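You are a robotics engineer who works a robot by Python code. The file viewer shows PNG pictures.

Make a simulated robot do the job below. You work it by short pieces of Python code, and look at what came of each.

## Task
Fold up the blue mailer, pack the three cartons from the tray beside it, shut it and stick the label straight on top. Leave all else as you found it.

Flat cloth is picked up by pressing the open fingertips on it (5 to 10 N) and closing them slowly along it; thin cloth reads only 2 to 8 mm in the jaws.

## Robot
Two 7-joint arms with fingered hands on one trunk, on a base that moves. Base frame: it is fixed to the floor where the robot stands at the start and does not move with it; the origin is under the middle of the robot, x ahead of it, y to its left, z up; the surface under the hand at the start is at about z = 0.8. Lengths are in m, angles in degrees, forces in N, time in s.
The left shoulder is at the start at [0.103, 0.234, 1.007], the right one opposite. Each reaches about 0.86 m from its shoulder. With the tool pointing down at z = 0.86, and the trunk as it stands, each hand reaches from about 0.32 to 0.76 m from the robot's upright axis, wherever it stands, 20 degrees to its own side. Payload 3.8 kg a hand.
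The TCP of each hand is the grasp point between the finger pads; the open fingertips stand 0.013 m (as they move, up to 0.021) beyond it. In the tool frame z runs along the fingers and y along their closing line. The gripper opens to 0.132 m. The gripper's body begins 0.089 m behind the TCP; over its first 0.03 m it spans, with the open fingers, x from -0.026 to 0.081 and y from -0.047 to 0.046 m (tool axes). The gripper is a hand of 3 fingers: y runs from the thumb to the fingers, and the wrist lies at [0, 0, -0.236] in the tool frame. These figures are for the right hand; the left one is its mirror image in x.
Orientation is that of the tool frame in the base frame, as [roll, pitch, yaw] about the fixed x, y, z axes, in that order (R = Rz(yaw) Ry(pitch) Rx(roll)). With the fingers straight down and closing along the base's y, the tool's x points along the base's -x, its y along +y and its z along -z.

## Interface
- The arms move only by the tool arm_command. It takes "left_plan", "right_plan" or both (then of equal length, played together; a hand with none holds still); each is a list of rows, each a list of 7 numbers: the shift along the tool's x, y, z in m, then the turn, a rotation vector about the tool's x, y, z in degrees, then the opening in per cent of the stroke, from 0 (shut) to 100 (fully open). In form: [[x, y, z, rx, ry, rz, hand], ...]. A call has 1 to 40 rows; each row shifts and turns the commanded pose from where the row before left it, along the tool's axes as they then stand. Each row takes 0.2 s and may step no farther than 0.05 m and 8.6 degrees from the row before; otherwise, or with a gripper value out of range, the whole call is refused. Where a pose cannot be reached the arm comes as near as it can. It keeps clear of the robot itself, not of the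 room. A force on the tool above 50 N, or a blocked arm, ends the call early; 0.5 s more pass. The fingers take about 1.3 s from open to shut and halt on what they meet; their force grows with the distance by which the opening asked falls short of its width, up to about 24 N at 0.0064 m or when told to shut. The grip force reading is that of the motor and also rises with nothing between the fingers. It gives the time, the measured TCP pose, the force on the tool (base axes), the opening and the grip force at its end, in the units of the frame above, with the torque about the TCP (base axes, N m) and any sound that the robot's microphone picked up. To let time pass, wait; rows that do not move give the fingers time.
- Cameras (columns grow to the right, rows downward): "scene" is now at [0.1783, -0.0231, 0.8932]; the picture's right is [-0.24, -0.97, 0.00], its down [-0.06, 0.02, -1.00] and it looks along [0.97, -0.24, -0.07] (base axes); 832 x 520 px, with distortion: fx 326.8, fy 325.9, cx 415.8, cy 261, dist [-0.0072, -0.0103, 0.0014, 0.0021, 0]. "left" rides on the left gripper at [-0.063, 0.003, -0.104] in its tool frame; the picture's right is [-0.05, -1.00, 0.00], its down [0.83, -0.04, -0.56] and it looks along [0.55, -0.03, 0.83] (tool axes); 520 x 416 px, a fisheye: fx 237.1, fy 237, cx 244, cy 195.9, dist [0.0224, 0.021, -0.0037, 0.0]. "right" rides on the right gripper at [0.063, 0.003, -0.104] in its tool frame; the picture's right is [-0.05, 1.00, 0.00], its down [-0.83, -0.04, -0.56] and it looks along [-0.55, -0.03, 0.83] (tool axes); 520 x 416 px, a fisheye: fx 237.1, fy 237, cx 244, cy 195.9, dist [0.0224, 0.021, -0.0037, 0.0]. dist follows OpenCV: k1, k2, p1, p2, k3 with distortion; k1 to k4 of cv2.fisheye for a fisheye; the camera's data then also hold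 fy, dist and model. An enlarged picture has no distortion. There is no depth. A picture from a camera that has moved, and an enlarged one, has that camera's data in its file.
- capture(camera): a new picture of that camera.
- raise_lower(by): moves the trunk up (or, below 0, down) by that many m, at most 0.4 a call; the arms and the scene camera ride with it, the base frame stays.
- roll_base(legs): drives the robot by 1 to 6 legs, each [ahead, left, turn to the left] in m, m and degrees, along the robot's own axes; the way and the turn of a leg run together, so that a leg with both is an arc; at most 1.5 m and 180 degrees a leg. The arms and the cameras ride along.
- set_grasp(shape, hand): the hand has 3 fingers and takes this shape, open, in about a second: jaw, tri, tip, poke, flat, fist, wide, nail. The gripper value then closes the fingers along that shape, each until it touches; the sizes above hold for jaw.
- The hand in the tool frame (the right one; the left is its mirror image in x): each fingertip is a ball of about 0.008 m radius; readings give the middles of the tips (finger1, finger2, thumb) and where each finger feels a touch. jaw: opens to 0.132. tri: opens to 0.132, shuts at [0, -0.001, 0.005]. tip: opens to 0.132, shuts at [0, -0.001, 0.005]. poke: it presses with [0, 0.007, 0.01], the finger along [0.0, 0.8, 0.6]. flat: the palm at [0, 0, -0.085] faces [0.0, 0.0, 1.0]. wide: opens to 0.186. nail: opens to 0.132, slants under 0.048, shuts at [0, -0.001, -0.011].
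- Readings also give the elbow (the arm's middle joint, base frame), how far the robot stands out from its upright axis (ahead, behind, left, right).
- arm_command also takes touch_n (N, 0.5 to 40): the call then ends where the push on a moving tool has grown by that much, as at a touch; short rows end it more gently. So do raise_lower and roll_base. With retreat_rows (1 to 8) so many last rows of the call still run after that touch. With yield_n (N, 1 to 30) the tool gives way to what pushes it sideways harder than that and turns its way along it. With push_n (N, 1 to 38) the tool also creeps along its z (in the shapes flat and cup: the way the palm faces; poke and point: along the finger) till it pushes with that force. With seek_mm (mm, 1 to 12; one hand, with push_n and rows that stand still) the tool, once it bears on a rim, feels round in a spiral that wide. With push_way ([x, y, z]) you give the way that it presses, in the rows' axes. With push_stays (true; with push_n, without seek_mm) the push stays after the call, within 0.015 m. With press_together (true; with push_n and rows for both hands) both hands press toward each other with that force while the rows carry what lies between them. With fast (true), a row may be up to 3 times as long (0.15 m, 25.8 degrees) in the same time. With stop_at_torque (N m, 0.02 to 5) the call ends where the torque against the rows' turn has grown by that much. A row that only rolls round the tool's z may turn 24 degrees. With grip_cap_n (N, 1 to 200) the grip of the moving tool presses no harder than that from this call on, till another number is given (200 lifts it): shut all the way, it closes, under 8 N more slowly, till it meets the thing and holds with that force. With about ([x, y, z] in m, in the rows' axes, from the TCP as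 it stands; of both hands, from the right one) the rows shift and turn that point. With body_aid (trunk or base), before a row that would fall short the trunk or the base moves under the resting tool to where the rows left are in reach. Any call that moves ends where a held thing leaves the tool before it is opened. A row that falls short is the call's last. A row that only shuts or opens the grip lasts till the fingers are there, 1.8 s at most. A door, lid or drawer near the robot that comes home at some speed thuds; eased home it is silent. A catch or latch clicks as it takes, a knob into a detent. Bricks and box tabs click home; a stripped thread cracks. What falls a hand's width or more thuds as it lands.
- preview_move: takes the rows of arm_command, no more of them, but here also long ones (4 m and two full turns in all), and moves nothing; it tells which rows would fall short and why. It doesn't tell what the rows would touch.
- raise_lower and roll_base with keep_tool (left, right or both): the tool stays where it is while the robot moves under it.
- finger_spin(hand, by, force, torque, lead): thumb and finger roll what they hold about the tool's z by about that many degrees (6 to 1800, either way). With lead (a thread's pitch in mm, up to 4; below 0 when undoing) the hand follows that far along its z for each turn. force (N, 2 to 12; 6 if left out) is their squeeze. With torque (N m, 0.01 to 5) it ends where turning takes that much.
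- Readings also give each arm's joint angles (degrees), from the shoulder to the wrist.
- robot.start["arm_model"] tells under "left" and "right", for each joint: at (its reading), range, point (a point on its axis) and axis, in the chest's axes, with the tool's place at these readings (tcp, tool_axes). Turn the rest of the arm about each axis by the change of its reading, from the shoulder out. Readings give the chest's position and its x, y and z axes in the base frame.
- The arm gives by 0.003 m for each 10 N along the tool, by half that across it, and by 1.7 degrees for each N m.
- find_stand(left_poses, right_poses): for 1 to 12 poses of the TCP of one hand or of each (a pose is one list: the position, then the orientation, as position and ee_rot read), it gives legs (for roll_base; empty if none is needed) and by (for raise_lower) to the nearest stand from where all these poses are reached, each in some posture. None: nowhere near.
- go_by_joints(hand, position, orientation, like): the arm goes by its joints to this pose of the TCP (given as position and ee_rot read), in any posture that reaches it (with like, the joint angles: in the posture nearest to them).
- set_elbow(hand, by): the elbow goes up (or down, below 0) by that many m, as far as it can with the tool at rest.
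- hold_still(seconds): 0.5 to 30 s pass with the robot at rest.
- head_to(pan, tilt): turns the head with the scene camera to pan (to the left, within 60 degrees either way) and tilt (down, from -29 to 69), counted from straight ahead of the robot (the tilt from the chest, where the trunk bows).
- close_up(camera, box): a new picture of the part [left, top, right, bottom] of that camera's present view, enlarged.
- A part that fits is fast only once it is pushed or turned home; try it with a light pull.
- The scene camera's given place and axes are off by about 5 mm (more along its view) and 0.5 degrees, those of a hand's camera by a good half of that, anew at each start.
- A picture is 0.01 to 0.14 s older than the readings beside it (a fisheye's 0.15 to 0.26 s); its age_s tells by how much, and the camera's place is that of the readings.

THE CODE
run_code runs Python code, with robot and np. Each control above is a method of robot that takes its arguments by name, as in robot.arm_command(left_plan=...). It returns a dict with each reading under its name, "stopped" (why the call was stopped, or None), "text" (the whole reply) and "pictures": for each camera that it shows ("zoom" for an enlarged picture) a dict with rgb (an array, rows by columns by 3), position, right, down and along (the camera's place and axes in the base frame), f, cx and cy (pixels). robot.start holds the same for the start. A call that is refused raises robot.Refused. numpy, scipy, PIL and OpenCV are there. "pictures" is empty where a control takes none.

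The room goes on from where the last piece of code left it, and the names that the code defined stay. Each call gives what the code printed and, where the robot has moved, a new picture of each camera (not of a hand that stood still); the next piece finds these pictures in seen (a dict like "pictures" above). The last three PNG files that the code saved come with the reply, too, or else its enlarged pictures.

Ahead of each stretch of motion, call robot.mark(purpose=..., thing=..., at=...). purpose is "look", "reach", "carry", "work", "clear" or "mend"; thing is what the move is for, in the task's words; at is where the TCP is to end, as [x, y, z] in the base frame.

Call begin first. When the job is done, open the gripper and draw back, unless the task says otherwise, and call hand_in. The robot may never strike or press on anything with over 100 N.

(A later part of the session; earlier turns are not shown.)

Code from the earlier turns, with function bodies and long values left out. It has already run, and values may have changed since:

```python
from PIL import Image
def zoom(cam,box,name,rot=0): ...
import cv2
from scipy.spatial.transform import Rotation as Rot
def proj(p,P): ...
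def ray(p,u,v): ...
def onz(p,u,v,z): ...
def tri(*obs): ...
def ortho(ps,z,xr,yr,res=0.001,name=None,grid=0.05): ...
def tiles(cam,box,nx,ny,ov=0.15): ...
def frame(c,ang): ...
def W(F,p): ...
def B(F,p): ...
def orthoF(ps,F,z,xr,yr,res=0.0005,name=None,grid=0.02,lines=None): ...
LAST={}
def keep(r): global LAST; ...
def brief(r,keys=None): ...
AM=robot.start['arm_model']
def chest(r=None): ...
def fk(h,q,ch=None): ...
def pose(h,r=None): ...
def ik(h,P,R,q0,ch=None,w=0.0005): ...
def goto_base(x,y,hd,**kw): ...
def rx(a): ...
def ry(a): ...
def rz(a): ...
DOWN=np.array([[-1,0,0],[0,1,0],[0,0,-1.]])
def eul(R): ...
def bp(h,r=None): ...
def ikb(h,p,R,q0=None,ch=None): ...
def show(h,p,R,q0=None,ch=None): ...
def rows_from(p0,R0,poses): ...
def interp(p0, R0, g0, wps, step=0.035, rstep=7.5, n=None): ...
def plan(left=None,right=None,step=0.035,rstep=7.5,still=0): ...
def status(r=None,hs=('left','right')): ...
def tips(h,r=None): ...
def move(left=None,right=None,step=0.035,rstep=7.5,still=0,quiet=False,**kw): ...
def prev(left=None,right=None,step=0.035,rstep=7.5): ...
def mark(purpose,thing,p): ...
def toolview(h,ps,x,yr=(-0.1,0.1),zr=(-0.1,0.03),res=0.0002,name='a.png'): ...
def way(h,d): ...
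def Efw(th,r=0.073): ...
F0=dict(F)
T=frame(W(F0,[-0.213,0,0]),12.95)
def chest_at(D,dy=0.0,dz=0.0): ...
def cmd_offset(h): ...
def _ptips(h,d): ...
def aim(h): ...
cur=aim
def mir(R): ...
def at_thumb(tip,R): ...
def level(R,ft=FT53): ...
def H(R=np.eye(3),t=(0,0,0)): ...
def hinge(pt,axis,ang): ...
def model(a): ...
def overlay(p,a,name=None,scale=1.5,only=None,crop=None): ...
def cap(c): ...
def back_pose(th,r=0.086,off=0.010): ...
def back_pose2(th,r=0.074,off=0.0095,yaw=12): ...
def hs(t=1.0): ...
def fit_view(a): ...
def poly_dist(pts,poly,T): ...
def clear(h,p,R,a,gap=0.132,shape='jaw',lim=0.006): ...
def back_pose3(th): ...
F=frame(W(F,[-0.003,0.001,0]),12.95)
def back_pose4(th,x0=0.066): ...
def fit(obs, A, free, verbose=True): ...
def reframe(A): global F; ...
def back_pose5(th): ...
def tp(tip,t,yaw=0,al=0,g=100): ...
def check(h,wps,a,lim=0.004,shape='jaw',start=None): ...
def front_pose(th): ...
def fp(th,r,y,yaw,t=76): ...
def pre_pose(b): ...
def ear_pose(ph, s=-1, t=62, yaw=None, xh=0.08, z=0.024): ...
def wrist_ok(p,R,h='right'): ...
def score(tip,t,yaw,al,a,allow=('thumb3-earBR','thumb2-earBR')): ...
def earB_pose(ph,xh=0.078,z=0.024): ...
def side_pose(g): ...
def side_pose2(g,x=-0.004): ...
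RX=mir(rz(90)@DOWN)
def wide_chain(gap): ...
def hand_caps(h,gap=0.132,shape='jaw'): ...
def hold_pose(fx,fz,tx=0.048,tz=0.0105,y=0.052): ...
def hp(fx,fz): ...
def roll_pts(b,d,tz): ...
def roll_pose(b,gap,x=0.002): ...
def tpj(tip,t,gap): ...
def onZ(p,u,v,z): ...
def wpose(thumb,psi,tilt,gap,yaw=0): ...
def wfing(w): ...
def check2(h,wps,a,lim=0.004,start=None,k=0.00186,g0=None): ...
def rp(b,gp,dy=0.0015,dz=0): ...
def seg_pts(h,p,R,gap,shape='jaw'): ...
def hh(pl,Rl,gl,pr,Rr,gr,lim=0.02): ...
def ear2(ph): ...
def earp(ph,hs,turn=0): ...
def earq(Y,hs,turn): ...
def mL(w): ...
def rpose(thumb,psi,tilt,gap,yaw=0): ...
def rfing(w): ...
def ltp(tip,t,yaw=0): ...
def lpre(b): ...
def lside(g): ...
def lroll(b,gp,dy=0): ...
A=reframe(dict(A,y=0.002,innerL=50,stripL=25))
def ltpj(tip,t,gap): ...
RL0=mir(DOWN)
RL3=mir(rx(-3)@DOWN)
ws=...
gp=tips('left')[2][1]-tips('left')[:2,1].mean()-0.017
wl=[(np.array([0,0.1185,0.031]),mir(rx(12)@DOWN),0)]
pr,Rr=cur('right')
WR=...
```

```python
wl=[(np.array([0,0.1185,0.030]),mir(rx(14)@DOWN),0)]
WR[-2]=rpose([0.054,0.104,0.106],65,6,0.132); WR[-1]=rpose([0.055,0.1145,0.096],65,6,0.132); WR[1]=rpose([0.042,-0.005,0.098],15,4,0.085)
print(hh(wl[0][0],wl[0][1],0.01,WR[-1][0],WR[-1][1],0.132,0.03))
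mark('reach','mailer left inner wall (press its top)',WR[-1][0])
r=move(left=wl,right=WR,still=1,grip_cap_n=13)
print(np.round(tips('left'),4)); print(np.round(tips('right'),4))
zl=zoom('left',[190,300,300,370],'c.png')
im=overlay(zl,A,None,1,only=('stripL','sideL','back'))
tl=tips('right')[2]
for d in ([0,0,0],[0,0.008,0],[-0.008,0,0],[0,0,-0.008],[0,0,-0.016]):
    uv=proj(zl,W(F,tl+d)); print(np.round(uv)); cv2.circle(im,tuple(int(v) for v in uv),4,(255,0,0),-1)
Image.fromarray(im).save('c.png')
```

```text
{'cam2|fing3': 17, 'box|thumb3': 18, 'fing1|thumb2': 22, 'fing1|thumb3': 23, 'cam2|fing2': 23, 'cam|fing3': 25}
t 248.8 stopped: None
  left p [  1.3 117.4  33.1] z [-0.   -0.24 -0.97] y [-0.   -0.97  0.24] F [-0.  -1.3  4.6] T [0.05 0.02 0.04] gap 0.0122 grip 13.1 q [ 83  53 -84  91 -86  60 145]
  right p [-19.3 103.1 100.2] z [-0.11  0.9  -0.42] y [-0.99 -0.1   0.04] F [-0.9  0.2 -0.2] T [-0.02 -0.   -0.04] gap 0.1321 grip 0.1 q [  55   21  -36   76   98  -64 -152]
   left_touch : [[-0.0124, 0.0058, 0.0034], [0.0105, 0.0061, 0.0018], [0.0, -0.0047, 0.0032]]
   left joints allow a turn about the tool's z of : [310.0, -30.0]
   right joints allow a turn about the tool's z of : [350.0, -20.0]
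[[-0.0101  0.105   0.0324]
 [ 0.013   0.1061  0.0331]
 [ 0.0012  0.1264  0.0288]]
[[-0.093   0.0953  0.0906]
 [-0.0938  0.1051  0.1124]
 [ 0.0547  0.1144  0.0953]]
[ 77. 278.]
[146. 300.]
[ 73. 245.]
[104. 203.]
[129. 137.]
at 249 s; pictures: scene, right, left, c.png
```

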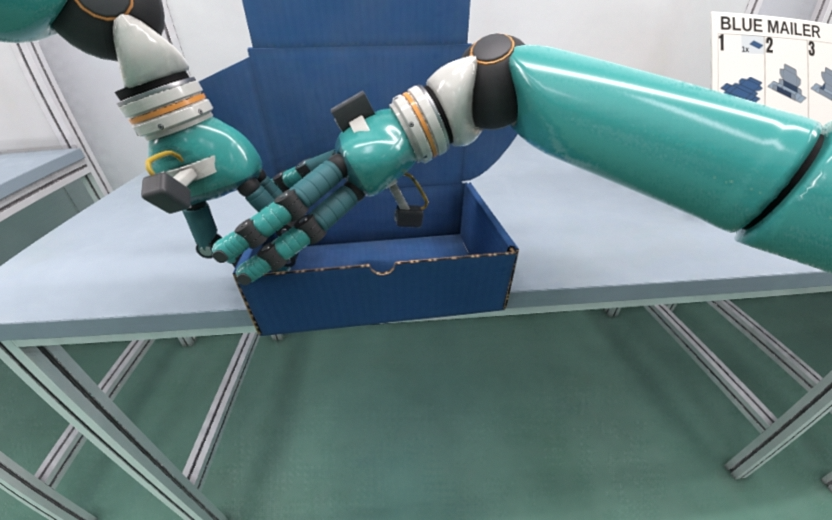

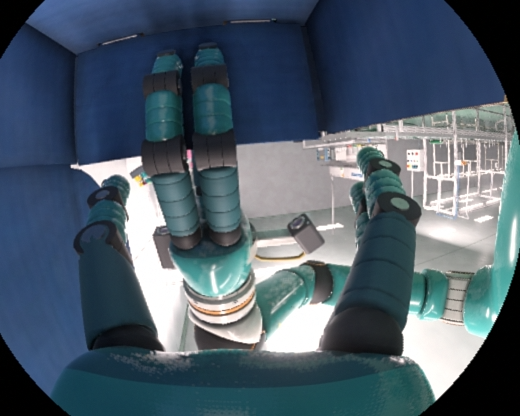

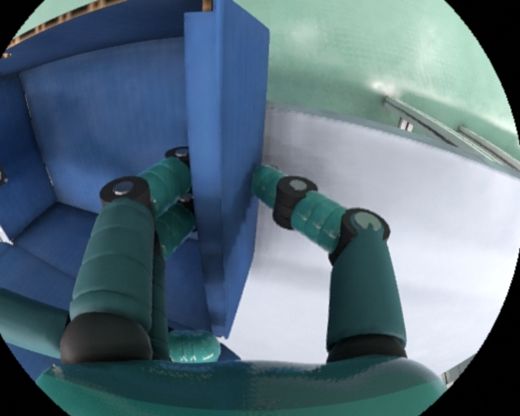

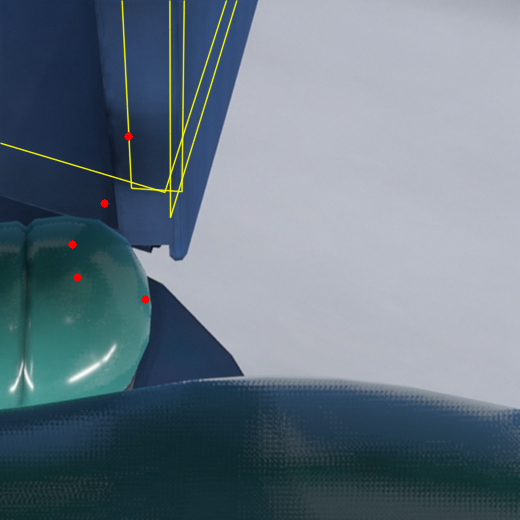

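```python
p0,R0=cur('right')
mark('work','mailer left inner wall (press its top down)',p0+[0,0,-0.010])
r=move(right=[(p0+[0,-0.001,-0.007],R0,None)],step=0.004,still=5,push_n=18,push_stays=True,push_way=way('right',[0,0,-1]))
status(hs=('left',)); print(np.round(tips('right'),4))
z2=zoom('right',[80,0,300,70],'b.png')
```

```text
t 250.5 stopped: None
  right p [-20.1 103.4  86.9] z [-0.09  0.91 -0.41] y [-1.   -0.1  -0.01] F [-2.6  0.1 17.2] T [ 0.25 -1.36 -0.05] gap 0.1313 grip 0.1 q [  53   20  -36   75   98  -63 -156]
   left_mean force : [1.89, 0.52, 4.56]
   left_touch : [[-0.0122, 0.0056, 0.0027], [0.0113, 0.0056, 0.0025], [0.0006, -0.0041, 0.0036]]
   right_mean force : [-2.09, -1.56, 16.46]
   right_still pressing with : 18
   right_touch : [None, None, [0.0053, -0.081, 0.0089]]
   right joints allow a turn about the tool's z of : [350.0, -10.0]
   heard : click, click
t 250.5 stopped: None
  left p [  1.1 117.8  32.6] z [ 0.   -0.24 -0.97] y [ 0.   -0.97  0.24] F [ 2.3 -0.1  5. ] T [ 0.07 -0.02 -0.04] gap 0.0117 grip 12.7 q [ 83  53 -84  91 -86  60 145]
   left_mean force : [1.89, 0.52, 4.56]
   left_touch : [[-0.0122, 0.0056, 0.0027], [0.0113, 0.0056, 0.0025], [0.0006, -0.0041, 0.0036]]
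   right_mean force : [-2.09, -1.56, 16.46]
   right_still pressing with : 18
   right_touch : [None, None, [0.0053, -0.081, 0.0089]]
   right joints allow a turn about the tool's z of : [350.0, -10.0]
   heard : click, click
[[-0.0932  0.0959  0.0735]
 [-0.0951  0.1053  0.0954]
 [ 0.0561  0.1144  0.0863]]
at 251 s; pictures: scene, right, b.png
```

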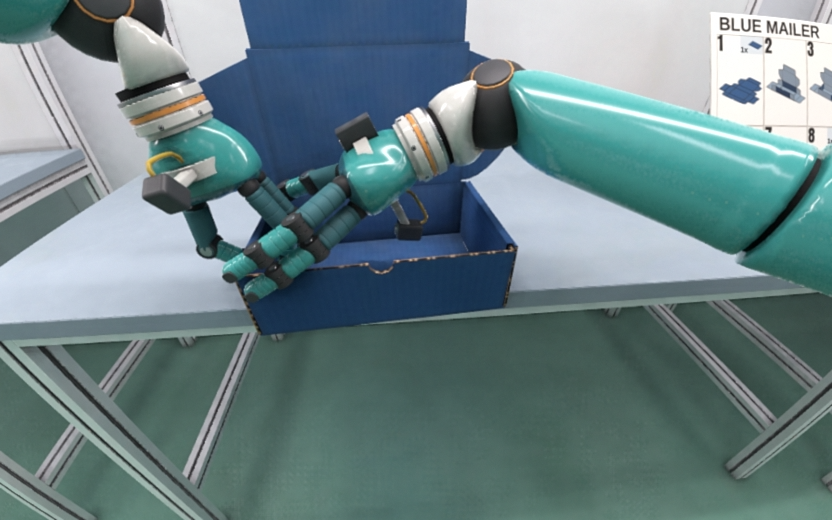

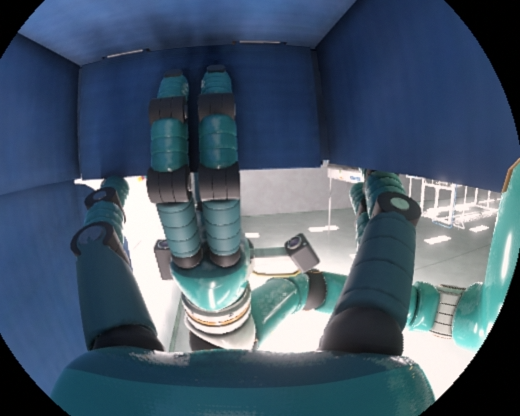

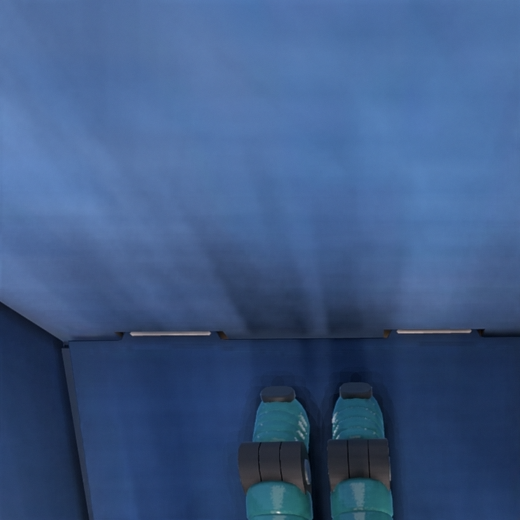

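```python
print('F0 in bench',np.round(B(T,F0['c']),3),F0['ang']-T['ang'])
p0,R0=cur('right')
Rn=rz(45)@rx(8)@DOWN
WR=[(p0+[0,-0.006,0.035],R0,None),(np.array([-0.03,0.0,0.135]),rx(45)@RX,80),(np.array([-0.06,-0.17,0.17]),Rn,70)]
check2('right',WR,A,lim=0.005,k=0.00132)
prev(right=WR)
mark('clear','mailer',WR[-1][0])
r=move(right=WR,step=0.04)
z1=zoom('scene',[560,105,730,195],'a.png'); z2=zoom('scene',[600,0,832,240],'b.png')
```

```text
F0 in bench [0.213 0.012 0.   ] 3.25
   0 [-0.02   0.101  0.089] {'fing2-front': 5, 'fing3-front': 3, 'thumb3-earBL': 4, 'thumb3-sideL': 2, 'thumb3-stripL': -3, 'thumb3-innerL': -2}
14 rows; every row is in reach
right fingertips at the last pose, as now bent (base frame): [[0.296, -0.336, 0.976], [0.308, -0.315, 0.976], [0.43, -0.4, 0.956]]
t 253.6 stopped: None
  right p [ -59.8 -169.1  169.6] z [-0.1   0.1  -0.99] y [-0.7   0.7   0.14] F [0.3 0.1 0. ] T [ 0.01 -0.    0.05] gap 0.0923 grip 0.1 q [  75   55  -49  103   92 -101  -74]
   left_touch : [[-0.0127, 0.0056, 0.0021], [0.0109, 0.0056, 0.0026], [-0.0007, -0.0046, 0.0044]]
   right joints allow a turn about the tool's z of : [240.0, -90.0]
at 254 s; pictures: scene, right, a.png, b.png
```

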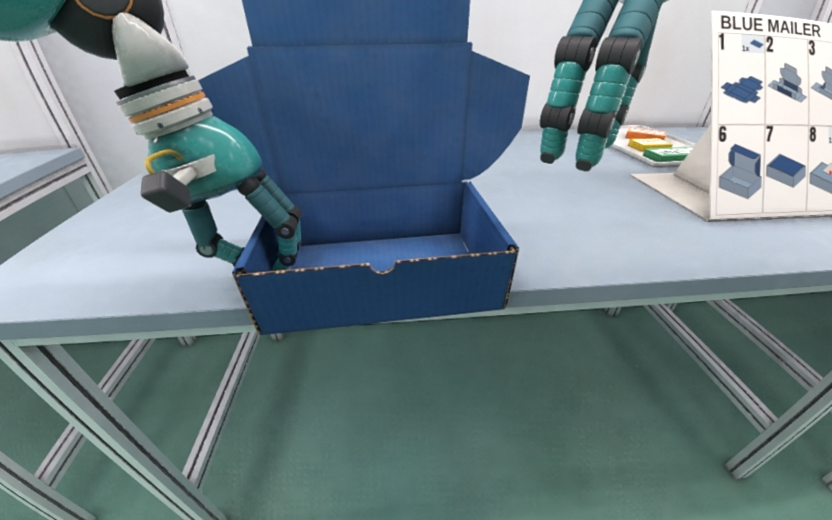

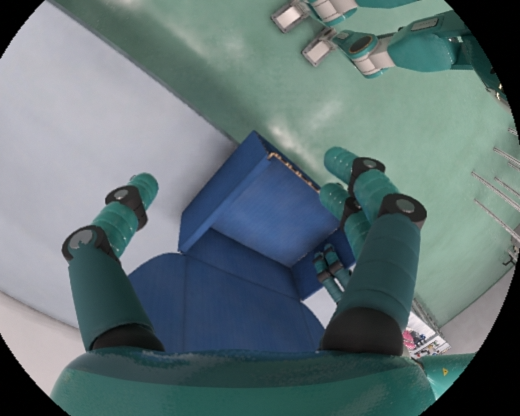

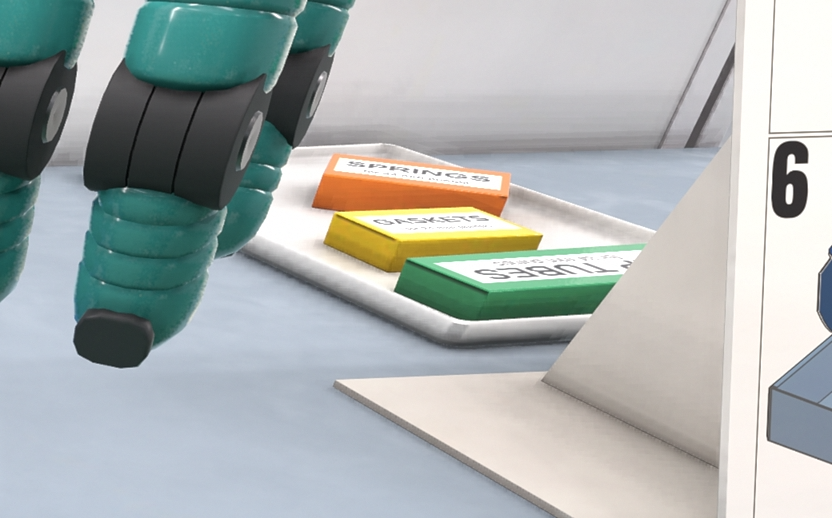

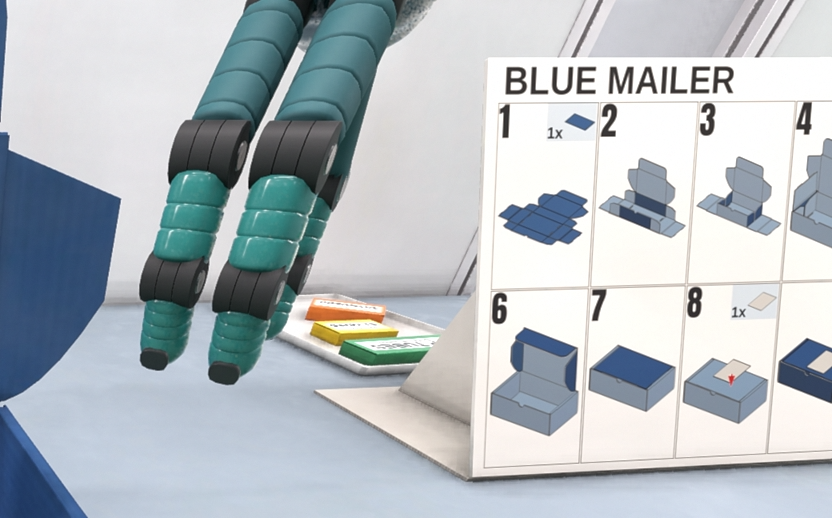

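```python
def onT(p,u,v,z): return np.round(B(T,onz(p,u,v,0.8+z)),3)
print('cam',np.round(B(T,z1['position']),3))
print('tray near-left',onT(z1,455,345,0),'far corner',onT(z1,385,144,0.012),'left edge',onT(z1,245,255,0),'right edge',onT(z1,655,230,0.012))
zb=0.004
for n,pts in dict(green=[(395,291),(484,319),(585,313)],yellow=[(324,243),(392,271),(540,252)],orange=[(313,205),(500,216)]).items():
    print(n,[onT(z1,u,v,zb) for u,v in pts])
def height(p,bot,top,z0=0.004):
    P=onz(p,*bot,0.8+z0); D=ray(p,*top); t=((P-p['position'])[:2]@D[:2])/(D[:2]@D[:2]); return round((p['position']+t*D)[2]-0.8,4)
print(height(z1,(484,319),(487,289)),height(z1,(395,291),(406,259)),height(z1,(392,271),(398,238)),height(z1,(324,243),(334,212)),height(z1,(313,205),(322,175)))
for h in (0.022,):
    print('green top',[onT(z1,u,v,h) for u,v in [(406,259),(487,289),(645,244)]])
    print('yellow top',[onT(z1,u,v,h) for u,v in [(334,212),(398,238),(542,235),(472,207)]])
    print('orange top',[onT(z1,u,v,h) for u,v in [(322,175),(506,197),(510,173),(334,154)]])
print('card base',onT(z1,334,381,0.002),onT(z2,472,480,0),onT(z2,830,462,0),'card top h',height(z2,(472,480),(487,58),0))
```

```text
cam [-0.266  0.01   0.24 ]
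tray near-left [ 0.358 -0.549  0.   ] far corner [ 0.655 -0.713  0.012] left edge [ 0.491 -0.531  0.   ] right edge [ 0.475 -0.735  0.012]
green [array([ 0.419, -0.561,  0.004]), array([ 0.378, -0.576,  0.004]), array([ 0.382, -0.627,  0.004])]
yellow [array([ 0.494, -0.574,  0.004]), array([ 0.448, -0.579,  0.004]), array([ 0.47 , -0.674,  0.004])]
orange [array([ 0.562, -0.611,  0.004]), array([ 0.532, -0.699,  0.004])]
0.0168 0.0188 0.0193 0.0193 0.0197
green top [array([ 0.409, -0.552,  0.022]), array([ 0.366, -0.559,  0.022]), array([ 0.421, -0.68 ,  0.022])]
yellow top [array([ 0.485, -0.567,  0.022]), array([ 0.441, -0.57 ,  0.022]), array([ 0.439, -0.642,  0.022]), array([ 0.488, -0.642,  0.022])]
orange top [array([ 0.553, -0.604,  0.022]), array([ 0.504, -0.672,  0.022]), array([ 0.548, -0.708,  0.022]), array([ 0.595, -0.638,  0.022])]
card base [ 0.317 -0.465  0.002] [ 0.13  -0.476  0.   ] [ 0.133 -0.795  0.   ] card top h 0.2626
at 254 s; pictures: none, as the robot has not moved
```

```python
def poseT(p,R):
    return [float(v) for v in W(T,p)]+[float(v) for v in Rot.from_matrix(T['R']@R).as_euler('xyz',degrees=True)]
bx,by,bh=LAST['robot x, y, heading']
def stand_of(res):
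    x,y,h=bx,by,bh
    for a,l,t in res.get('legs') or []:
        th=np.radians(h); tt=np.radians(t)
        M=np.eye(2) if abs(tt)<1e-4 else np.array([[np.sin(tt),-(1-np.cos(tt))],[1-np.cos(tt),np.sin(tt)]])/tt
        d=rz(h)[:2,:2]@M@np.array([a,l]); x+=d[0]; y+=d[1]; h+=t
    return np.round(B(T,[x,y,0.8])[:2],3),round(h-T['ang'],1)
for nm,p in dict(green=[0.40,-0.61,0.02],orange=[0.55,-0.66,0.02]).items():
    for al in (0,25,45):
        for hand in ('right','left'):
            R=ry(-al)@RX
            res=robot.find_stand(**{hand+'_poses':[poseT(p,R)]})
            print(nm,al,hand,res['text'][:200].replace('\n',' | '),stand_of(res) if res.get('legs') is not None else None)
```

```text
green 0 right legs: [[0.375, -0.225, 0.0]] | by: 0.0 (array([-0.091, -0.21 ]), -0.1)
green 0 left legs: [[0.375, -0.6, 0.0], [0.0, 0.0, -15.0]] | by: 0.0 (array([-0.092, -0.585]), -15.1)
green 25 right legs: [[0.225, -0.225, 0.0]] | by: -0.1 (array([-0.241, -0.21 ]), -0.1)
green 25 left legs: [[0.375, -0.6, 0.0]] | by: 0.0 (array([-0.092, -0.585]), -0.1)
green 45 right legs: [[0.15, -0.225, 0.0]] | by: -0.1 (array([-0.316, -0.21 ]), -0.1)
green 45 left legs: [[0.375, -0.525, 0.0]] | by: 0.0 (array([-0.092, -0.51 ]), -0.1)
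orange 0 right legs: [[0.375, -0.45, 0.0], [0.0, 0.0, 30.0]] | by: 0.0 (array([-0.092, -0.435]), 29.8)
orange 0 left legs: [[0.3, -0.6, 0.0], [0.0, 0.0, -60.0]] | by: -0.1 (array([-0.167, -0.585]), -60.2)
orange 25 right legs: [[0.375, -0.3, 0.0], [0.0, 0.0, 15.0]] | by: 0.0 (array([-0.091, -0.285]), 14.9)
orange 25 left legs: [[0.375, -0.6, 0.0], [0.0, 0.0, -30.0]] | by: 0.0 (array([-0.092, -0.585]), -30.1)
orange 45 right legs: [[0.3, -0.3, 0.0]] | by: -0.1 (array([-0.166, -0.285]), -0.1)
orange 45 left legs: [[0.3, -0.6, 0.0], [0.0, 0.0, -15.0]] | by: -0.1 (array([-0.167, -0.585]), -15.1)
at 254 s; pictures: scene
```

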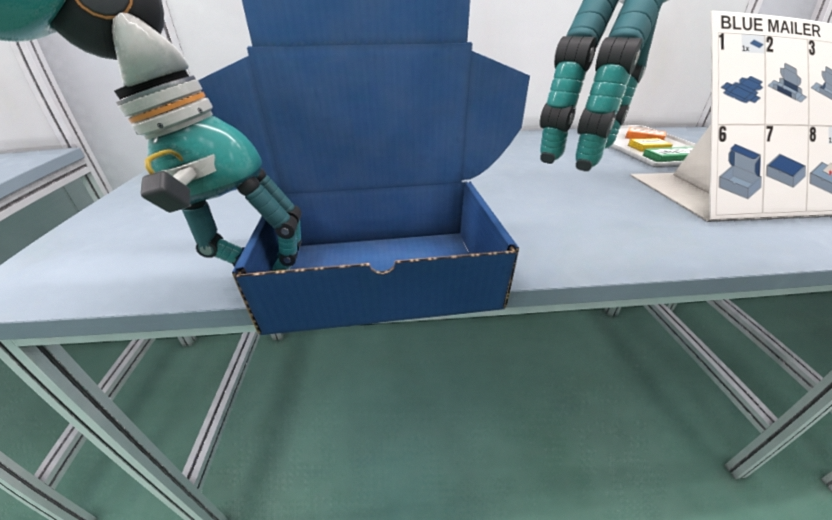

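```python
for p in ([0.55,-0.1,0.05],[0.62,-0.1,0.05],[0.70,-0.1,0.05],[0.80,-0.1,0.05],[1.0,-0.1,0.05]):
    res=robot.find_stand(right_poses=[poseT(p,DOWN)])
    print(p,res['text'][:200].replace('\n',' | '),stand_of(res) if res.get('legs') is not None else None)
rc=cap('right'); Image.fromarray(cv2.resize(rc['rgb'],None,fx=2,fy=2,interpolation=cv2.INTER_CUBIC)).save('a.png')
za=zoom('right',[240,0,520,160],'b.png')
print(np.round(B(T,rc['position']),3))
```

```text
[0.55, -0.1, 0.05] legs: [[0.3, 0.0, 0.0], [0.0, 0.0, 60.0]] | by: 0.0 (array([-0.165,  0.015]), 59.8)
[0.62, -0.1, 0.05] legs: [[0.3, 0.0, 0.0], [0.0, 0.0, 60.0]] | by: 0.0 (array([-0.165,  0.015]), 59.8)
[0.7, -0.1, 0.05] legs: None | by: None None
[0.8, -0.1, 0.05] legs: None | by: None None
[1.0, -0.1, 0.05] legs: None | by: None None
[-0.057 -0.2    0.274]
at 254 s; pictures: scene, a.png, b.png
```

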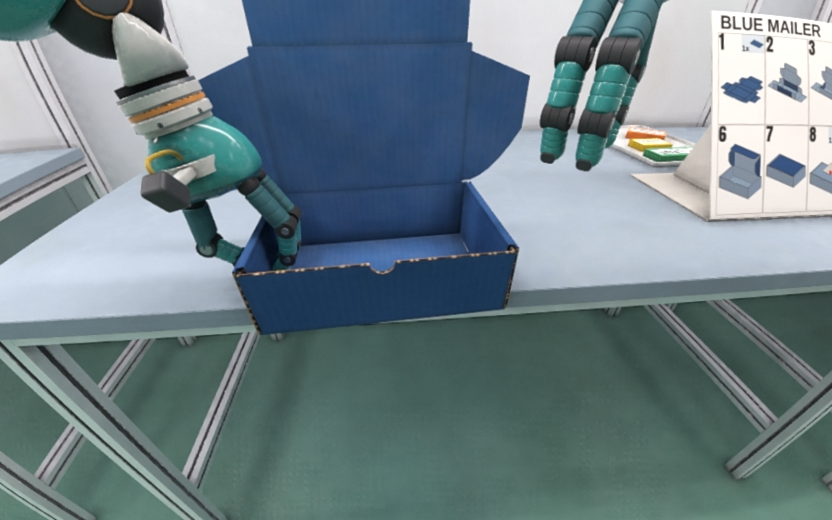

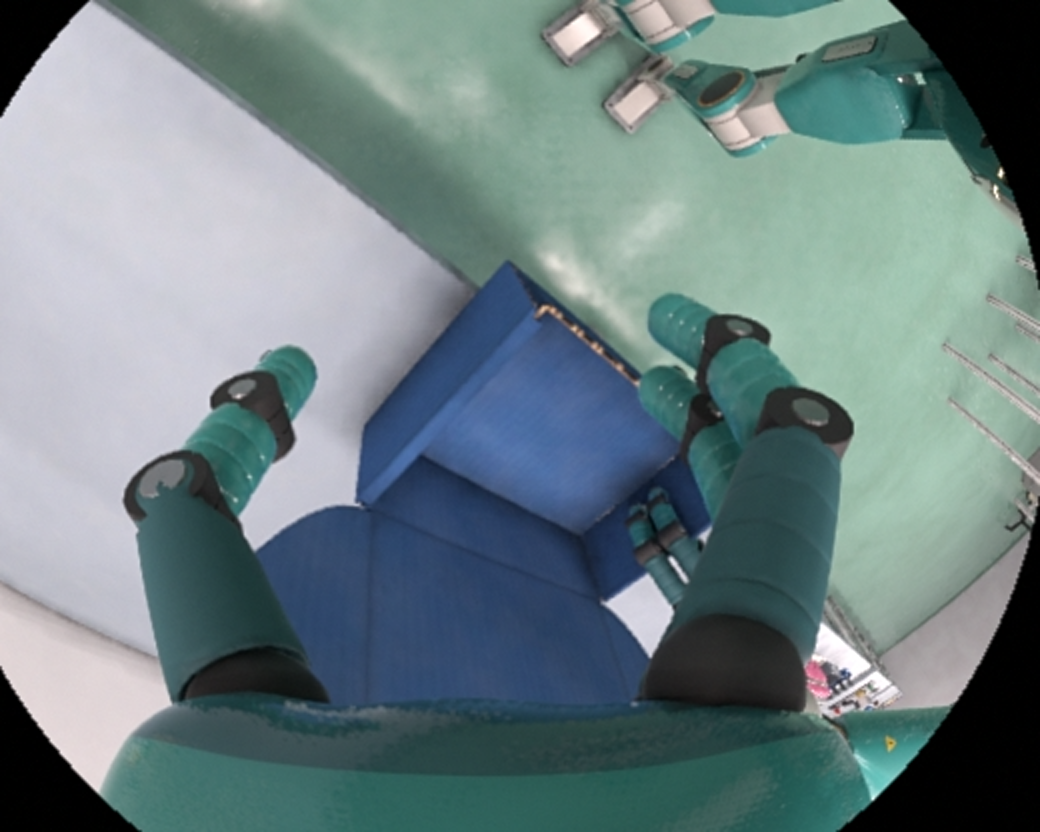

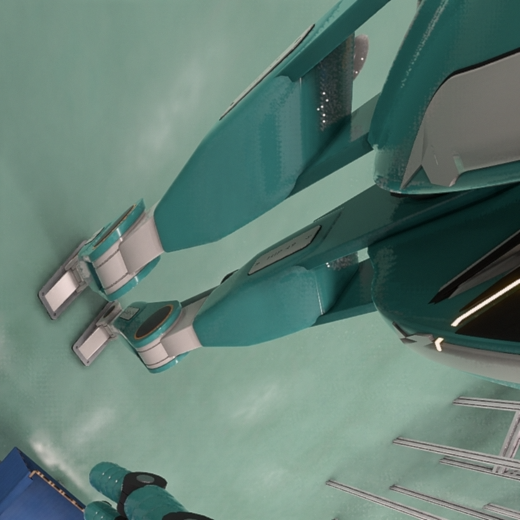

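```python
def chest_T(x,y,hd):
    c,Rc=chest(); bx,by,bh=LAST['robot x, y, heading']
    Rb=rz(bh); cl=Rb.T@(c-np.array([bx,by,0])); Rl=Rb.T@Rc
    b=W(T,[x,y,0]); b[2]=0; Rn=rz(T['ang']+hd)
    return b+Rn@cl,Rn@Rl
def showT(h,p,R,q0,ch):
    q,ep,er=ik(h,W(T,p),T['R']@R,q0,ch); pts=fk(h,q,ch)[2]
    print(h,np.round(p,3),np.round(q),'err %.4f %.1f'%(ep,er),'elbow',np.round(B(T,pts[3]),2),'wrist',np.round(B(T,pts[5]),2)); return q
print(np.array(AM['left']['range']))
q0=[80,35,-70,80,-90,90,70]
for st in [(-0.19,-0.50,-45),(-0.18,-0.46,-38)]:
    ch=chest_T(*st); print(st,'shoulder',np.round(B(T,fk('left',q0,ch)[2][1]),3))
    showT('left',[0.40,-0.61,0.015],RX,q0,ch)
    showT('left',[0.465,-0.61,0.015],RX,q0,ch)
    showT('left',[0.465,-0.61,0.015],mir(DOWN),q0,ch)
    showT('left',[0.465,-0.61,0.015],DOWN,q0,ch)
    for al in (0,15,30):
        showT('left',[0.55,-0.655,0.015],rz(-35)@ry(-al)@mir(DOWN),q0,ch)
        showT('left',[0.55,-0.655,0.015],rz(-35)@RX,q0,ch) if al==0 else None
    for R in (RX,mir(DOWN),rz(90)@RX,rz(180)@RX): showT('left',[0.16,0.02,0.02],R,q0,ch)
print(np.round(mir(DOWN),2),np.round(DOWN,2),np.round(RX,2))
```

```text
[[ -66.  170.]
 [ -23.  147.]
 [-147.  147.]
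 [   2.  144.]
 [-164.  164.]
 [-115.  115.]
 [-172.  172.]]
(-0.19, -0.5, -45) shoulder [ 0.006 -0.356  0.381]
left [ 0.4   -0.61   0.015] [ 67.  67. -67.  88. -97.  76.  81.] err 0.0000 0.0 elbow [ 0.32 -0.33  0.33] wrist [ 0.4  -0.61  0.25]
left [ 0.465 -0.61   0.015] [ 69.  63. -67.  70. -94.  76.  67.] err 0.0000 0.0 elbow [ 0.32 -0.36  0.33] wrist [ 0.46 -0.61  0.25]
left [ 0.465 -0.61   0.015] [ 68.  62. -64.  70. -96.  77. 157.] err 0.0000 0.0 elbow [ 0.32 -0.36  0.32] wrist [ 0.46 -0.61  0.25]
left [ 0.465 -0.61   0.015] [ 70.  63. -69.  70. -93.  75. -23.] err 0.0000 0.0 elbow [ 0.33 -0.36  0.33] wrist [ 0.46 -0.61  0.25]
left [ 0.55  -0.655  0.015] [ 83.  37. -85.  11. -75.  75.  89.] err 0.0049 1.6 elbow [ 0.28 -0.51  0.31] wrist [ 0.54 -0.65  0.25]
left [ 0.55  -0.655  0.015] [ 83.  37. -85.  11. -75.  75.  -1.] err 0.0048 1.6 elbow [ 0.28 -0.51  0.31] wrist [ 0.54 -0.65  0.25]
left [ 0.55  -0.655  0.015] [  70.   56.  -64.   55. -102.   64.  115.] err 0.0000 0.0 elbow [ 0.32 -0.39  0.31] wrist [ 0.5  -0.62  0.24]
left [ 0.55  -0.655  0.015] [  56.   61.  -52.   74. -123.   55.  130.] err 0.0000 0.0 elbow [ 0.31 -0.33  0.28] wrist [ 0.45 -0.59  0.22]
left [0.16 0.02 0.02] [  25.  122. -131.  108. -126.  -26.   69.] err 0.0000 0.0 elbow [ 0.19 -0.13  0.52] wrist [0.16 0.02 0.26]
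left [0.16 0.02 0.02] [  15.  121. -123.  108. -121.  -28.  156.] err 0.0000 0.0 elbow [ 0.2  -0.13  0.51] wrist [0.16 0.02 0.26]
left [0.16 0.02 0.02] [  15.  121. -123.  108. -121.  -28.  156.] err 0.0000 0.0 elbow [ 0.2  -0.13  0.51] wrist [0.16 0.02 0.26]
left [0.16 0.02 0.02] [  50.  130. -146.  107. -154.  -19.  -89.] err 0.0000 0.0 elbow [ 0.15 -0.1   0.53] wrist [0.16 0.02 0.26]
(-0.18, -0.46, -38) shoulder [-0.003 -0.293  0.381]
left [ 0.4   -0.61   0.015] [ 75.  50. -69.  75. -99.  79.  78.] err 0.0000 0.0 elbow [ 0.31 -0.33  0.31] wrist [ 0.4  -0.61  0.25]
left [ 0.465 -0.61   0.015] [ 78.  44. -70.  54. -96.  79.  63.] err 0.0000 0.0 elbow [ 0.31 -0.36  0.31] wrist [ 0.46 -0.61  0.25]
left [ 0.465 -0.61   0.015] [ 77.  44. -67.  54. -98.  80. 153.] err 0.0000 0.0 elbow [ 0.3  -0.36  0.31] wrist [ 0.46 -0.61  0.25]
left [ 0.465 -0.61   0.015] [ 79.  45. -72.  54. -95.  78. -27.] err 0.0000 0.0 elbow [ 0.31 -0.37  0.32] wrist [ 0.46 -0.61  0.25]
left [ 0.55  -0.655  0.015] [ 87.  26. -87.  11. -76.  70.  94.] err 0.0222 7.1 elbow [ 0.26 -0.47  0.32] wrist [ 0.51 -0.63  0.25]
left [ 0.55  -0.655  0.015] [ 87.  26. -87.  11. -77.  70.   4.] err 0.0221 7.1 elbow [ 0.26 -0.47  0.32] wrist [ 0.51 -0.63  0.25]
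left [ 0.55  -0.655  0.015] [ 81.  34. -70.  29. -98.  63. 105.] err 0.0000 0.0 elbow [ 0.28 -0.42  0.31] wrist [ 0.5  -0.62  0.24]
left [ 0.55  -0.655  0.015] [  69.   45.  -59.   60. -123.   55.  126.] err 0.0000 0.0 elbow [ 0.3  -0.34  0.28] wrist [ 0.45 -0.59  0.22]
left [0.16 0.02 0.02] [  13.  128. -104.  120. -133.  -12.   77.] err 0.0000 0.0 elbow [ 0.16 -0.07  0.54] wrist [0.16 0.02 0.26]
left [0.16 0.02 0.02] [  65.  141. -136.  118.  -68.   20.   88.] err 0.0000 0.0 elbow [ 0.05 -0.01  0.53] wrist [0.16 0.02 0.26]
left [0.16 0.02 0.02] [  65.  141. -136.  118.  -68.   20.   88.] err 0.0000 0.0 elbow [ 0.05 -0.01  0.53] wrist [0.16 0.02 0.26]
left [0.16 0.02 0.02] [  29.  130. -116.  119. -163.   -9.  -76.] err 0.0000 0.0 elbow [ 0.13 -0.05  0.55] wrist [0.16 0.02 0.26]
[[ 1.  0.  0.]
 [ 0. -1.  0.]
 [ 0.  0. -1.]] [[-1.  0.  0.]
 [ 0.  1.  0.]
 [ 0.  0. -1.]] [[ 0. -1.  0.]
 [-1. -0.  0.]
 [ 0.  0. -1.]]
at 254 s; pictures: none, as the robot has not moved
```

```python
for st in [(-0.16,-0.54,-30),(-0.16,-0.58,-25)]:
    ch=chest_T(*st); print(st,'shoulder',np.round(B(T,fk('left',q0,ch)[2][1]),3))
    showT('left',[0.40,-0.61,0.015],RX,q0,ch)
    showT('left',[0.465,-0.61,0.015],RX,q0,ch)
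    for al in (15,22,30): showT('left',[0.55,-0.655,0.015],rz(-35)@ry(-al)@mir(DOWN),q0,ch)
    showT('left',[0.55,-0.655,0.015],ry(-20)@rz(-35)@RX,q0,ch)
    for R in (RX,mir(DOWN),DOWN): showT('left',[0.19,0.02,0.02],R,q0,ch)
z2=zoom('scene',[200,150,400,350],'a.png'); zs=zoom('scene',[420,160,560,330],'b.png')
```

```text
(-0.16, -0.54, -30) shoulder [-0.008 -0.35   0.381]
left [ 0.4   -0.61   0.015] [  74.   52.  -70.   84. -101.   80.   77.] err 0.0000 0.0 elbow [ 0.31 -0.33  0.31] wrist [ 0.4  -0.61  0.25]
left [ 0.465 -0.61   0.015] [ 77.  47. -70.  65. -97.  79.  63.] err 0.0000 0.0 elbow [ 0.31 -0.36  0.31] wrist [ 0.46 -0.61  0.25]
left [ 0.55  -0.655  0.015] [  78.   39.  -67.   48. -104.   65.  110.] err 0.0000 0.0 elbow [ 0.3 -0.4  0.3] wrist [ 0.5  -0.62  0.24]
left [ 0.55  -0.655  0.015] [  73.   44.  -63.   60. -113.   61.  117.] err 0.0000 0.0 elbow [ 0.3  -0.37  0.29] wrist [ 0.48 -0.6   0.23]
left [ 0.55  -0.655  0.015] [  66.   46.  -56.   69. -125.   57.  124.] err 0.0000 0.0 elbow [ 0.29 -0.34  0.27] wrist [ 0.45 -0.59  0.22]
left [ 0.55  -0.655  0.015] [  83.   38.  -80.   52. -110.   65.   32.] err 0.0000 0.0 elbow [ 0.3  -0.42  0.32] wrist [ 0.47 -0.65  0.24]
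left [0.19 0.02 0.02] [  91.  143. -139.  101.  -74.   42.   -9.] err 0.0000 0.0 elbow [-0.01 -0.04  0.47] wrist [0.19 0.02 0.26]
left [0.19 0.02 0.02] [  76.  135. -135.  102.  -58.   32.   74.] err 0.0000 0.0 elbow [ 0.03 -0.05  0.5 ] wrist [0.19 0.02 0.26]
left [0.19 0.02 0.02] [  97.  146. -139.  101.  -79.   48.  -97.] err 0.0000 0.0 elbow [-0.03 -0.04  0.45] wrist [0.19 0.02 0.26]
(-0.16, -0.58, -25) shoulder [-0.025 -0.378  0.381]
left [ 0.4   -0.61   0.015] [  74.   50.  -70.   84. -101.   80.   73.] err 0.0000 0.0 elbow [ 0.29 -0.34  0.31] wrist [ 0.4  -0.61  0.25]
left [ 0.465 -0.61   0.015] [ 78.  45. -70.  64. -98.  79.  59.] err 0.0000 0.0 elbow [ 0.29 -0.37  0.31] wrist [ 0.46 -0.61  0.25]
left [ 0.55  -0.655  0.015] [  79.   37.  -68.   46. -103.   65.  105.] err 0.0000 0.0 elbow [ 0.29 -0.42  0.3 ] wrist [ 0.5  -0.62  0.24]
left [ 0.55  -0.655  0.015] [  74.   42.  -64.   58. -111.   60.  113.] err 0.0000 0.0 elbow [ 0.29 -0.38  0.29] wrist [ 0.48 -0.6   0.23]
left [ 0.55  -0.655  0.015] [  67.   45.  -58.   68. -123.   56.  119.] err 0.0000 0.0 elbow [ 0.28 -0.35  0.27] wrist [ 0.45 -0.59  0.22]
left [ 0.55  -0.655  0.015] [  83.   36.  -80.   51. -109.   64.   29.] err 0.0000 0.0 elbow [ 0.29 -0.43  0.32] wrist [ 0.47 -0.65  0.24]
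left [0.19 0.02 0.02] [  96.  135. -141.   92.  -68.   45.  -16.] err 0.0000 0.0 elbow [-0.01 -0.06  0.46] wrist [0.19 0.02 0.26]
left [0.19 0.02 0.02] [  74.  127. -132.   94.  -49.   34.   65.] err 0.0000 0.0 elbow [ 0.03 -0.08  0.49] wrist [0.19 0.02 0.26]
left [0.19 0.02 0.02] [ 105.  140. -142.   92.  -76.   51. -103.] err 0.0000 0.0 elbow [-0.03 -0.06  0.44] wrist [0.19 0.02 0.26]
at 254 s; pictures: a.png, b.png
```

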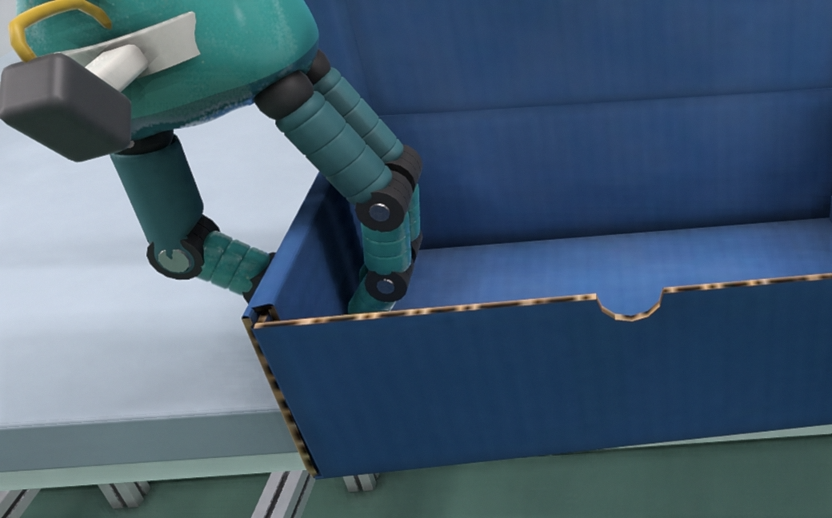

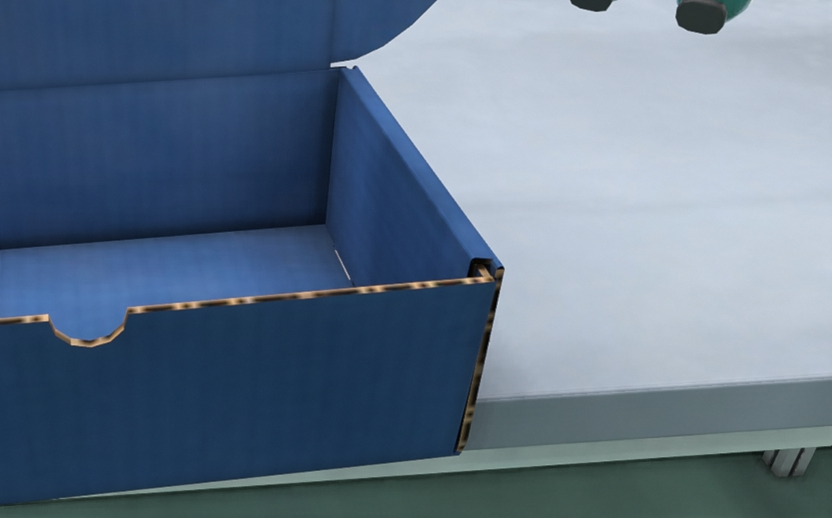

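```python
obs=[(z2,'front',5,255,323),(z2,'sideL',0,317,474),(z2,'sideL',1,246,319),(zs,'front',1,492,278),(zs,'sideR',0,461,451),(zs,'sideR',1,501,267),(zs,'back',1,347,67),(zs,'lid',0,331,68)]
A2=fit(obs,A,['x','y','yaw','front','back'])
A=reframe(A2)
Fn=frame(W(T,[0.20,-0.02,0]),T['ang'])
pl,Rl=cur('left'); plm=bp('left')[0]; print(np.round(pl,4),np.round(plm,4))
def carry(p,R,s):
    c=F['c']+(Fn['c']-F['c'])*s; Fs=frame(c,F['ang']+(Fn['ang']-F['ang'])*s)
    return B(F,W(Fs,p)),F['R'].T@Fs['R']@R
pz=np.array([pl[0],pl[1],plm[2]+0.0015])
WL=[(pz,Rl,0)]+[(*carry(pz,Rl,s),0) for s in (0.1,0.35,0.65,0.9,1.0)]
bx,by,bh=LAST['robot x, y, heading']
def relb(a,l,z): return B(F,np.array([bx,by,0])+rz(bh)@np.array([a,l,z]))
WR=[(relb(0.33,-0.34,0.95),rz(10)@ry(-15)@DOWN,60)]
print(np.round(WR[0][0],3)); prev(left=WL,right=WR,step=0.025)
```

```text
{'x': 0.0077, 'y': -0.0012, 'yaw': 1.3944, 'front': 86.1422, 'back': 86.8364} [ 1  0  1  2  3 -1  0  0 -2  2 -3  2  0  0 -2  0]
centre in bench frame [0.0398 0.0232 0.    ] turned 3.2
[-0.0046  0.1195  0.0302] [-0.0036  0.1187  0.0328]
[-0.195 -0.338  0.15 ]
10 rows; left hand would fall short: row 9, 10 (row 9: the arm is stretched; short by 0.005 m and 0.0 degrees; the last pose is in reach with the trunk moved by -0.15 m; with body_aid the robot looks for a place from which the rows are in reach)
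left fingertips at the last pose, as now bent (base frame): [[0.513, -0.087, 0.833], [0.537, -0.082, 0.833], [0.521, -0.063, 0.828]]
right fingertips at the last pose, as now bent (base frame): [[0.261, -0.517, 0.942], [0.282, -0.507, 0.948], [0.32, -0.611, 0.946]]
at 254 s; pictures: scene
```

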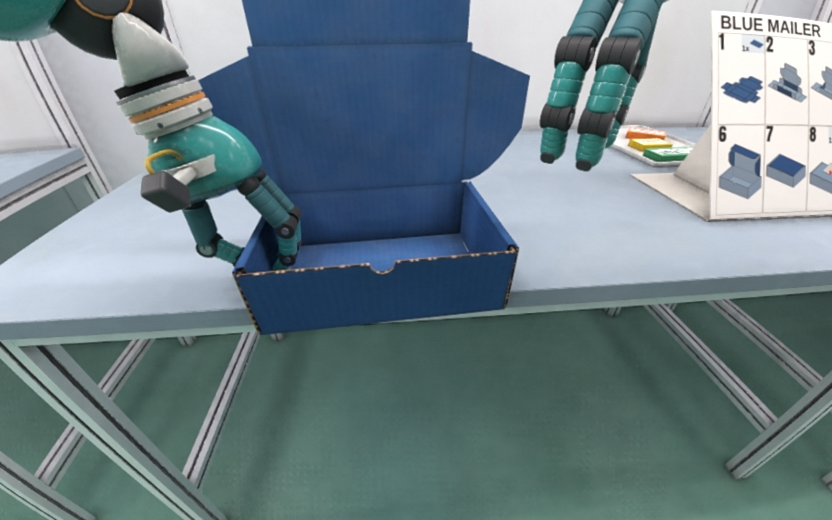

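```python
Fn=frame(W(T,[0.165,-0.02,0]),T['ang'])
WL=[(pz,Rl,0)]+[(*carry(pz,Rl,s),0) for s in (0.1,0.35,0.65,0.9,1.0)]
prev(left=WL,right=WR,step=0.025)
mark('carry','mailer (back onto the bench)',WL[-1][0])
r=move(left=WL,right=WR,step=0.025,still=1)
F=Fn; A.update(x=0,y=0,yaw=0,ex=-0.165)
sc=cap('scene'); overlay(sc,A,'a.png'); z1=zoom('scene',[560,105,730,195],'b.png')
```

```text
9 rows; every row is in reach
left fingertips at the last pose, as now bent (base frame): [[0.479, -0.095, 0.833], [0.503, -0.089, 0.833], [0.486, -0.07, 0.829]]
right fingertips at the last pose, as now bent (base frame): [[0.261, -0.517, 0.942], [0.282, -0.507, 0.948], [0.319, -0.611, 0.946]]
t 256.7 stopped: None
  left p [125.8  69.   35.4] z [-0.02 -0.24 -0.97] y [-0.08 -0.97  0.24] F [-0.4 -0.1 -0.1] T [ 0.11  0.01 -0.01] gap 0.0099 grip 12.4 q [ 89  24 -79  34 -76  72 113]
  right p [-195.5 -338.4  150. ] z [ 0.26  0.05 -0.97] y [-0.18  0.98 -0.  ] F [-0.2 -1.   0.8] T [0.03 0.01 0.  ] gap 0.0787 grip 0.1 q [ 35 113 -34 140  88 -56 -51]
   left_touch : [[-0.0115, 0.0055, 0.0034], [0.0114, 0.0052, 0.0018], [-0.0004, -0.0051, 0.0048]]
   left joints allow a turn about the tool's z of : [280.0, -60.0]
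   right joints allow a turn about the tool's z of : [220.0, -120.0]
at 257 s; pictures: scene, right, left, a.png, b.png
```

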